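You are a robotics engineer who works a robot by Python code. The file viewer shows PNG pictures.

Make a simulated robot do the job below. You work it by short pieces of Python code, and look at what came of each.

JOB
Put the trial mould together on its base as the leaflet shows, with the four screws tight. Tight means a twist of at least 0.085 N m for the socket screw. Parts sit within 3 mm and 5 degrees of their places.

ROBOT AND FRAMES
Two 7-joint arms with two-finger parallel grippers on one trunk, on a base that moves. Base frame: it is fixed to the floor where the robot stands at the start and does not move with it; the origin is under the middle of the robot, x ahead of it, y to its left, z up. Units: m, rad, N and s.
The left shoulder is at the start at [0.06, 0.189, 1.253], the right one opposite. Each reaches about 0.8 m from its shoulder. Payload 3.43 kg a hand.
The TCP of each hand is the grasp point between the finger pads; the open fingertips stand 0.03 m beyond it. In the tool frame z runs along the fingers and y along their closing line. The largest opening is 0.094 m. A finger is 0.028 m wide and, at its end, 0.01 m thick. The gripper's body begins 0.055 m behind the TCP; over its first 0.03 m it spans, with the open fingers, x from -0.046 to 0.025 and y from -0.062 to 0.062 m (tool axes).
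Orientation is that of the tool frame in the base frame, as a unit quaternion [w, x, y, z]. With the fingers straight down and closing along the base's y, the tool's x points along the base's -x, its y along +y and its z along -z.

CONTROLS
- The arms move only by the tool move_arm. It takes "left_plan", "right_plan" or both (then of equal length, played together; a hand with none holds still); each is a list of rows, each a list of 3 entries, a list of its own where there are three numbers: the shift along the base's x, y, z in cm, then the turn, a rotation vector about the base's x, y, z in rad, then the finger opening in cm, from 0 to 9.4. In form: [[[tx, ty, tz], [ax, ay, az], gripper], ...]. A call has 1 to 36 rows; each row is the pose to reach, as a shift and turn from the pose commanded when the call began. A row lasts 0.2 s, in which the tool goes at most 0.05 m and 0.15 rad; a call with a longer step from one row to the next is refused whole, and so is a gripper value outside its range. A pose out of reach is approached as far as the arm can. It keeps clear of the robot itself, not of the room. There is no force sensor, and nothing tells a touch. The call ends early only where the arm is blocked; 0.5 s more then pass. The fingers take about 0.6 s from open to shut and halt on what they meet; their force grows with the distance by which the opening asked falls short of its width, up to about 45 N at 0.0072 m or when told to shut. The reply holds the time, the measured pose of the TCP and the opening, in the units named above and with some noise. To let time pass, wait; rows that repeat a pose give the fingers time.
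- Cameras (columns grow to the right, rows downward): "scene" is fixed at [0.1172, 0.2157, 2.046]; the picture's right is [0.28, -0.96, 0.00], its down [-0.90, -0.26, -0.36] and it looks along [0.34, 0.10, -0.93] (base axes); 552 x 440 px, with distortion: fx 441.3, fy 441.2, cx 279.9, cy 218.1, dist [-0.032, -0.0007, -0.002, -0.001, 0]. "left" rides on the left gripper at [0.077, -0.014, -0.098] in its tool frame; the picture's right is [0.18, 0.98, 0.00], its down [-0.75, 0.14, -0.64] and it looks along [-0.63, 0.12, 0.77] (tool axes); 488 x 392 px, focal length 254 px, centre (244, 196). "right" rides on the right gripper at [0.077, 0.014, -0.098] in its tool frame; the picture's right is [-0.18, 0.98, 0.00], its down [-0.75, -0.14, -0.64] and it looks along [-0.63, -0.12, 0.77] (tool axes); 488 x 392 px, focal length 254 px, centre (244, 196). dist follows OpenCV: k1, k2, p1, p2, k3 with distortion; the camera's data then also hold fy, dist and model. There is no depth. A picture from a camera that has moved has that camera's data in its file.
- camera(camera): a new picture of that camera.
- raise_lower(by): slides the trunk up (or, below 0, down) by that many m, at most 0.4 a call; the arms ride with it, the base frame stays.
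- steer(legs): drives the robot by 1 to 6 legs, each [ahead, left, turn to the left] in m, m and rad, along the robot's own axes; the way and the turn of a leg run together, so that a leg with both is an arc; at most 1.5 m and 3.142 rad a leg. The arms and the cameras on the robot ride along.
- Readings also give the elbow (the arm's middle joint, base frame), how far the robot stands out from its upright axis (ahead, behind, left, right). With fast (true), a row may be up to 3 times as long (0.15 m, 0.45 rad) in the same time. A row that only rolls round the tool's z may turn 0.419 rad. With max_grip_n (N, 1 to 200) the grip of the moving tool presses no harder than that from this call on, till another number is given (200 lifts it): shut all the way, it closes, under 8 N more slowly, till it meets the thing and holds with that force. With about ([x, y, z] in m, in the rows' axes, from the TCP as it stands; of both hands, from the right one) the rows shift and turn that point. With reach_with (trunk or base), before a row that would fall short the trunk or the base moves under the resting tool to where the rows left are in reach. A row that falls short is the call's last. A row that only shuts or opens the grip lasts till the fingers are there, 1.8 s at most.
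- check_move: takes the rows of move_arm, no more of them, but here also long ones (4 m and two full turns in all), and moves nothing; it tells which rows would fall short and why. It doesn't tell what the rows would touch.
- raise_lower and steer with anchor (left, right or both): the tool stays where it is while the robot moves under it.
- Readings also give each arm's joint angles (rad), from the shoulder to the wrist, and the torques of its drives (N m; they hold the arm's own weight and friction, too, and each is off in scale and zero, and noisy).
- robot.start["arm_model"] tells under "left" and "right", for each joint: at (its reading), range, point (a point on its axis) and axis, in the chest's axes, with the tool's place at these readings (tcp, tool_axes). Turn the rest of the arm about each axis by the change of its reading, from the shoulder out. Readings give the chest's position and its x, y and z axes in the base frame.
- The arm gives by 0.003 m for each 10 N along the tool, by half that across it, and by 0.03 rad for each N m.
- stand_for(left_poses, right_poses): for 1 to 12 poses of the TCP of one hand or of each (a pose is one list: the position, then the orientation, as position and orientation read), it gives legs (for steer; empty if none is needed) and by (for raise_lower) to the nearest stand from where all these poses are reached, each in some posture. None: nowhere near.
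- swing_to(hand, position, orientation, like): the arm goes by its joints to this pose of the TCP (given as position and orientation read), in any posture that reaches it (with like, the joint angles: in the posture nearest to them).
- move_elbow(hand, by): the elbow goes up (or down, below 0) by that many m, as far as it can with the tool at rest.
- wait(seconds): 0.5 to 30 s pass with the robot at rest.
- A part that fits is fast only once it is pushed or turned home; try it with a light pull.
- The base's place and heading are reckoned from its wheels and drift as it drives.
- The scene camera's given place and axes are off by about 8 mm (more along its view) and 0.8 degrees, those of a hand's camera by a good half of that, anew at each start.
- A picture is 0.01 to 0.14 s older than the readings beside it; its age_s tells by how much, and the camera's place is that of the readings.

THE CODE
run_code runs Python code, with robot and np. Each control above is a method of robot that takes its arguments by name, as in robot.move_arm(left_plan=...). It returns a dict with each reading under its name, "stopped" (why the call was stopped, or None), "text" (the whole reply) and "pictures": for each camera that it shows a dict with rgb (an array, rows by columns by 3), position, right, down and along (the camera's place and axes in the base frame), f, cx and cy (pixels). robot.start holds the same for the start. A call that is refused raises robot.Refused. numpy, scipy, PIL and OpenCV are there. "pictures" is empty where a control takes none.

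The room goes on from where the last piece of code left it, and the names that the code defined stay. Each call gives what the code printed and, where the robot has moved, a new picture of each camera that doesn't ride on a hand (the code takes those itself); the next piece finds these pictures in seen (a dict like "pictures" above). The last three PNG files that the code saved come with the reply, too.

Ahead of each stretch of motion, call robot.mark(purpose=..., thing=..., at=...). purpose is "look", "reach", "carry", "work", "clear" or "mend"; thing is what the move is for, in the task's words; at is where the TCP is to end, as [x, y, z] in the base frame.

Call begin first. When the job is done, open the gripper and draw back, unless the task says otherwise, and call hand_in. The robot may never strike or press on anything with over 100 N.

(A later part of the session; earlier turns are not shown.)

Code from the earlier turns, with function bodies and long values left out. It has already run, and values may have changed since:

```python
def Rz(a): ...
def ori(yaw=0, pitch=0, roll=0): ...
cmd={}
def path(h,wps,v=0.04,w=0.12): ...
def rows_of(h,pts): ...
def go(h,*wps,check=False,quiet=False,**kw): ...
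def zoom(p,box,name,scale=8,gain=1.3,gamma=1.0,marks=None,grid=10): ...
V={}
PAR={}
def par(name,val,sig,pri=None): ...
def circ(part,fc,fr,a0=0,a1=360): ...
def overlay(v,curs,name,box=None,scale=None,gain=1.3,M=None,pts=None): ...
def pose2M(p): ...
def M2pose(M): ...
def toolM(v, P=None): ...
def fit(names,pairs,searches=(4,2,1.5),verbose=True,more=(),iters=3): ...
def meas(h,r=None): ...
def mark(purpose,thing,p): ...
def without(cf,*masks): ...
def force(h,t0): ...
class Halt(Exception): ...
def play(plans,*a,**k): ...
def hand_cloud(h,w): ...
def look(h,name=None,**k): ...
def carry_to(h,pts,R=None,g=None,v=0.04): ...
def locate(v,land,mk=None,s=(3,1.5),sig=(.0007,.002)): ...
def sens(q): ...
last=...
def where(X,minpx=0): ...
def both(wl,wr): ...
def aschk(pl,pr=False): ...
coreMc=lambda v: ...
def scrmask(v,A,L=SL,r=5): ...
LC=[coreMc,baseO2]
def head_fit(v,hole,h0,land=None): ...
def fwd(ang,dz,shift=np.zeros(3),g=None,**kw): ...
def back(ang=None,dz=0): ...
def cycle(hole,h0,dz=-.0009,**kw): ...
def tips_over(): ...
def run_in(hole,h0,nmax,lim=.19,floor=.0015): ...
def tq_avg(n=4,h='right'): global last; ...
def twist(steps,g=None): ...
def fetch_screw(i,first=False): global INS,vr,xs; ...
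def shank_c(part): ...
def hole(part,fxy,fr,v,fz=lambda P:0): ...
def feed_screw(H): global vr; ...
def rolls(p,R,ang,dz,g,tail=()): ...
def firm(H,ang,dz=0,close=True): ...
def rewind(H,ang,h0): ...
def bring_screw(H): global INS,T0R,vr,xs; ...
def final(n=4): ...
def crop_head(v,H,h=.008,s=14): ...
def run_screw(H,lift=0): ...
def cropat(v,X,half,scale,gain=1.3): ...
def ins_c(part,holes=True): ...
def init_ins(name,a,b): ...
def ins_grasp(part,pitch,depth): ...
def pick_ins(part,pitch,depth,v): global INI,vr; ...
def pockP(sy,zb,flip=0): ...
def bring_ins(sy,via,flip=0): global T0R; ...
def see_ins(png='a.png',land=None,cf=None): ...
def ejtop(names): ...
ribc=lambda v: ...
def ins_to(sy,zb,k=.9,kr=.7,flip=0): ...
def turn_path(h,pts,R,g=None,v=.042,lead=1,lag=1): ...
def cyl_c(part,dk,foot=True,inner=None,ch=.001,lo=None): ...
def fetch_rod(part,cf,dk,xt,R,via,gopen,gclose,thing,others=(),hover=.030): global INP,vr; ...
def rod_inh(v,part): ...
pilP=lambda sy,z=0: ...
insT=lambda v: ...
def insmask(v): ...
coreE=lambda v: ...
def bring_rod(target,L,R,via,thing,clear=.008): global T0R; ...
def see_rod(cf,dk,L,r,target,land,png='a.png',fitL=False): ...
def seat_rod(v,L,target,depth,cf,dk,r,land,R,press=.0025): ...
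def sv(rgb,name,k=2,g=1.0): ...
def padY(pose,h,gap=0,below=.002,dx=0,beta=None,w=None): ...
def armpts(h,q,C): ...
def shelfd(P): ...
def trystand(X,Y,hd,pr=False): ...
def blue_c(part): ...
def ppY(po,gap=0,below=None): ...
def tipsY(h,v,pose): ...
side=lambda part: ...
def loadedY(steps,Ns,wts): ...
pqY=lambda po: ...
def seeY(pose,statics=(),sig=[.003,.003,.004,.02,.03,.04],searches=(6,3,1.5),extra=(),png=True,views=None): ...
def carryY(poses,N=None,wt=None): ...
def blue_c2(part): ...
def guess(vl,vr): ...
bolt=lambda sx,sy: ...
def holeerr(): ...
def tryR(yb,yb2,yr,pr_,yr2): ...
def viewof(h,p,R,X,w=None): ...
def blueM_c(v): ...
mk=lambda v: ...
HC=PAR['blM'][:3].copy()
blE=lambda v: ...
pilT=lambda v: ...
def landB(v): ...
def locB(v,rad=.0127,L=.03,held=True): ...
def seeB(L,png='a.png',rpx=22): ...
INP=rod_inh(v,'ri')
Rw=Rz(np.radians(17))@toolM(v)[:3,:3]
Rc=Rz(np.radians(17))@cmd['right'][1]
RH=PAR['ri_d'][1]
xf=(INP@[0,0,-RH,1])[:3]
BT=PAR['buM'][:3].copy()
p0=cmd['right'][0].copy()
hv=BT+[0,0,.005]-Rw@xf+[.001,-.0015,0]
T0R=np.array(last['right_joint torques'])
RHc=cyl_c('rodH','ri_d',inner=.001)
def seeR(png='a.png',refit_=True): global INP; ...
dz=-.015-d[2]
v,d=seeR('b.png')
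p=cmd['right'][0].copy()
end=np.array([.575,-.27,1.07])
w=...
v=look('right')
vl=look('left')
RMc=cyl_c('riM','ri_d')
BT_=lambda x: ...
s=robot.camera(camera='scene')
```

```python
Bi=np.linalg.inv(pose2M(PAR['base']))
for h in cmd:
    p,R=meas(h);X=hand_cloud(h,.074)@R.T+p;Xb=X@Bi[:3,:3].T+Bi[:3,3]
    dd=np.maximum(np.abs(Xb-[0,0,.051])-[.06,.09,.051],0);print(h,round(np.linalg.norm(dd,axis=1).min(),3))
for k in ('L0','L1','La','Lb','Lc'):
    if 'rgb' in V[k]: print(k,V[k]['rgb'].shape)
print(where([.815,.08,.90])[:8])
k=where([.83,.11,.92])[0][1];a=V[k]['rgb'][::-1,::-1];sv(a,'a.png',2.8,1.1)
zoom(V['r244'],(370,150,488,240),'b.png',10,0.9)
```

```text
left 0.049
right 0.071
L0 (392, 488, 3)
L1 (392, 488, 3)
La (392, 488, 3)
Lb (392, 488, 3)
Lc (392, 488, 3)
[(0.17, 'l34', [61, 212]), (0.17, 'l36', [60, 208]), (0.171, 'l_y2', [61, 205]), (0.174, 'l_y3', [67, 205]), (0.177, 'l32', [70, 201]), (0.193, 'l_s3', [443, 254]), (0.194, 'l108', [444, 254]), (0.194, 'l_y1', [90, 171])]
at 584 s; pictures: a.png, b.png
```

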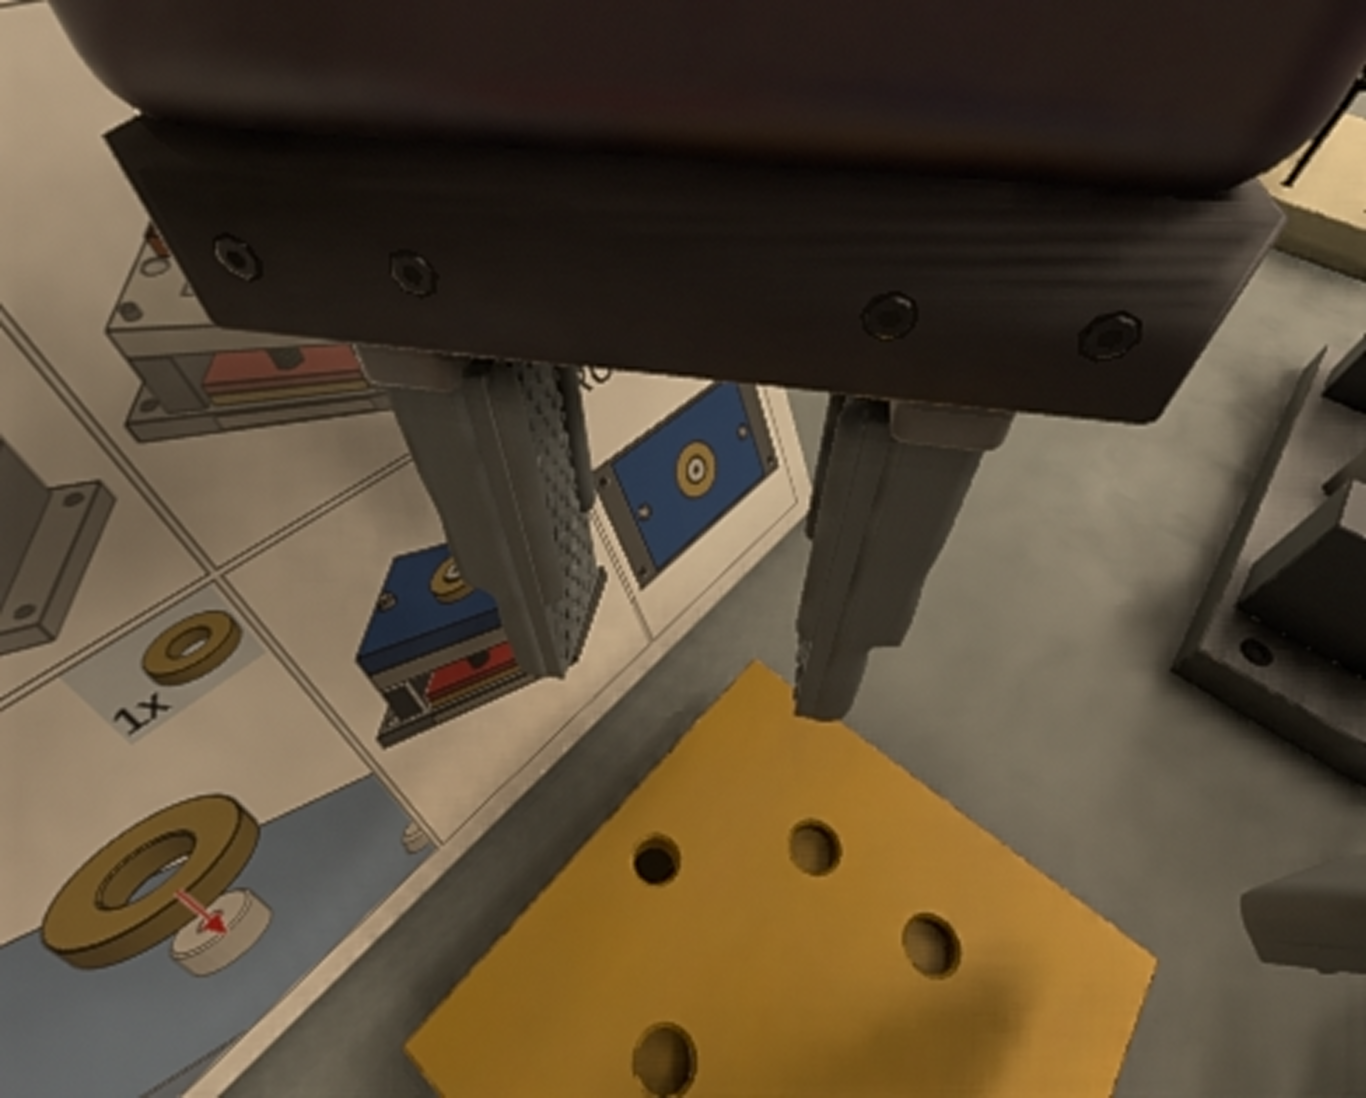

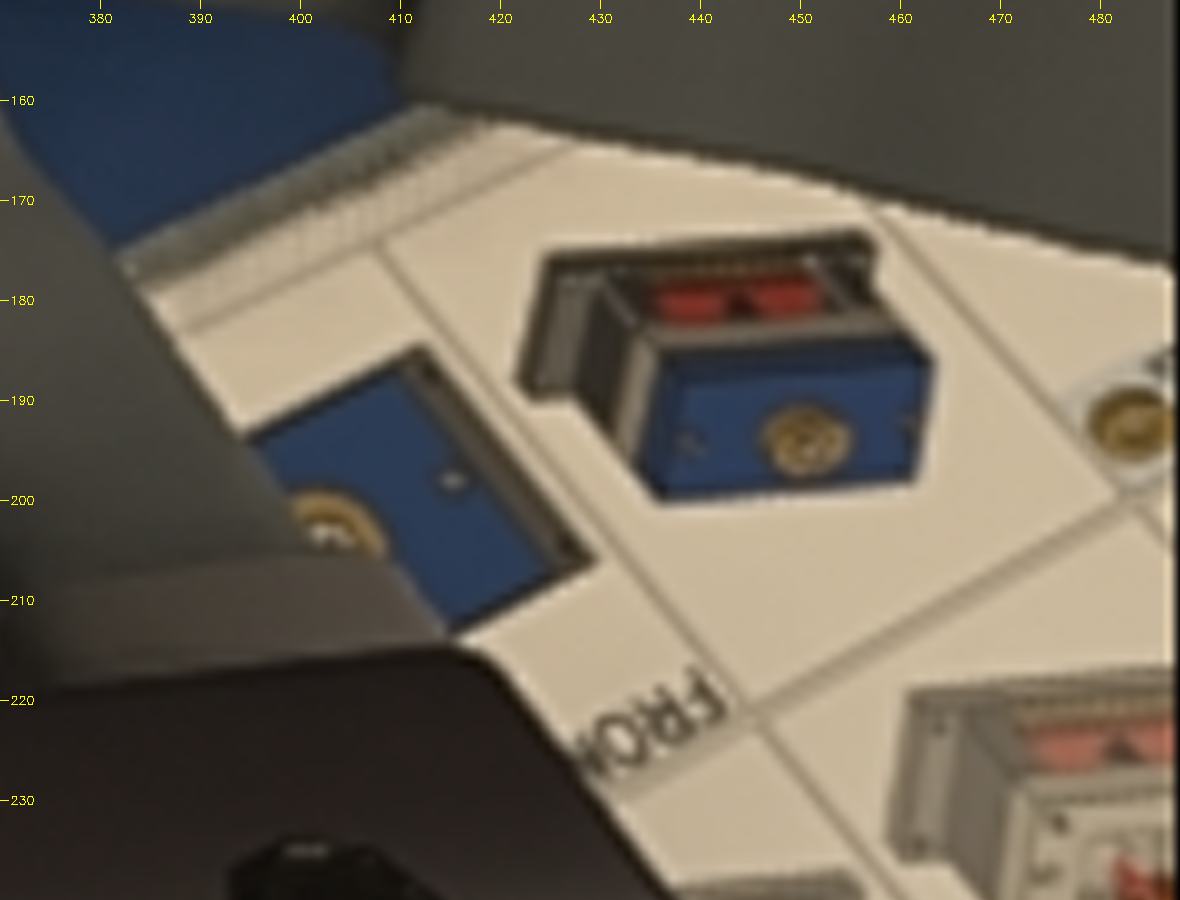

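```python
wl=carry_to('left',[[.50,.12,1.08]],ori(0,10,-12));wr=carry_to('right',[[.555,-.32,1.10]]);pl=both(wl,wr);aschk(pl,True)
mark('clear','trial mould',[.50,.12,1.08]);play(pl)
v=look('right');vl=look('left');sv(np.hstack([V[vl]['rgb'],V[v]['rgb']]),'a.png',1.5,1.3)
for h in cmd:
    p,R=meas(h);X=hand_cloud(h,.074)@R.T+p;Xb=X@Bi[:3,:3].T+Bi[:3,3];print(h,round(np.linalg.norm(np.maximum(np.abs(Xb-[0,0,.051])-[.06,.09,.051],0),axis=1).min(),3))
```

```text
[ 0.49  0.54  0.67  1.3   0.46  0.8  -1.21] [-0.58  0.1   0.83  1.73 -0.1   0.4   0.58] 0.311 0.0
[ 0.55  0.5   0.67  1.33  0.42  0.79 -1.24] [-0.57  0.04  0.84  1.79 -0.1   0.4   0.57] 0.315 0.0
[ 0.61  0.45  0.67  1.35  0.38  0.8  -1.26] [-0.55 -0.02  0.84  1.85 -0.1   0.4   0.55] 0.324 0.0
[ 0.64  0.43  0.67  1.36  0.36  0.8  -1.28] [-0.54 -0.07  0.84  1.89 -0.09  0.4   0.54] 0.333 0.0
arm 0.311 hands 241.0 every row is in reach
t 585.9 left p=[0.4948 0.1236 1.0792] err_mm=[-5.2  3.6 -0.8] rot_mrad=[-4. -1.  3.] w=0.0715
t 585.9 right p=[ 0.5543 -0.318   1.1006] err_mm=[-0.7  2.   0.6] rot_mrad=[-3.  2.  3.] w=0.0744
r267 tool [ 0.5538 -0.3171  1.1005] err_mm [-1.17  2.9   0.49] rot_mrad [-2.4  2.8  2.4]
l268 tool [0.4943 0.1233 1.0793] err_mm [-5.72  3.32 -0.69] rot_mrad [-3.6 -0.5  2.3]
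left 0.12
right 0.122
at 586 s; pictures: scene, a.png
```

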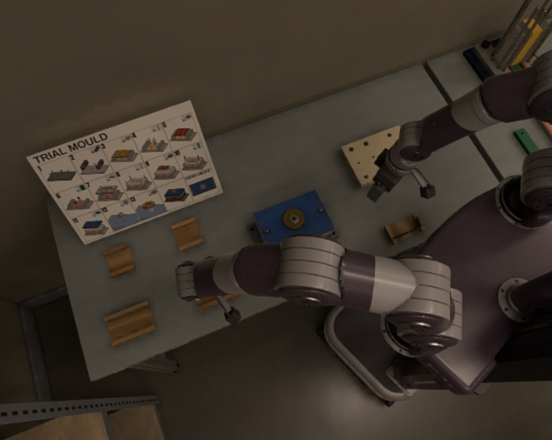

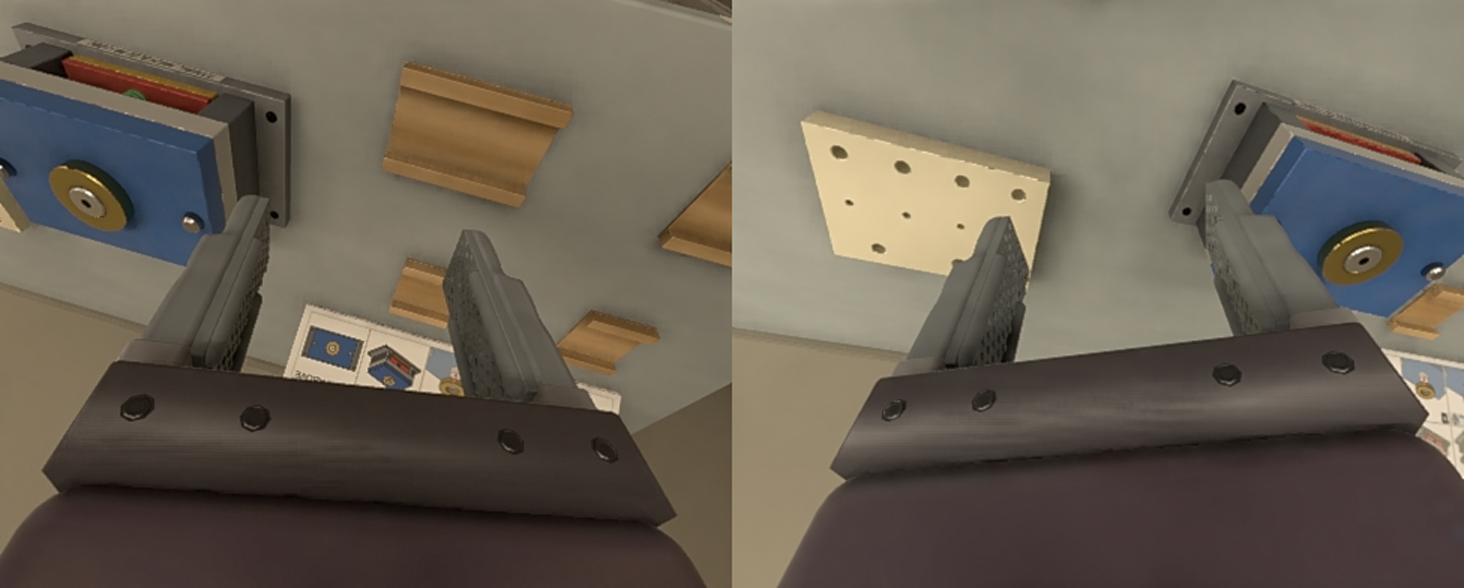

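Request:
hand_in()

```text
Handed in.
```

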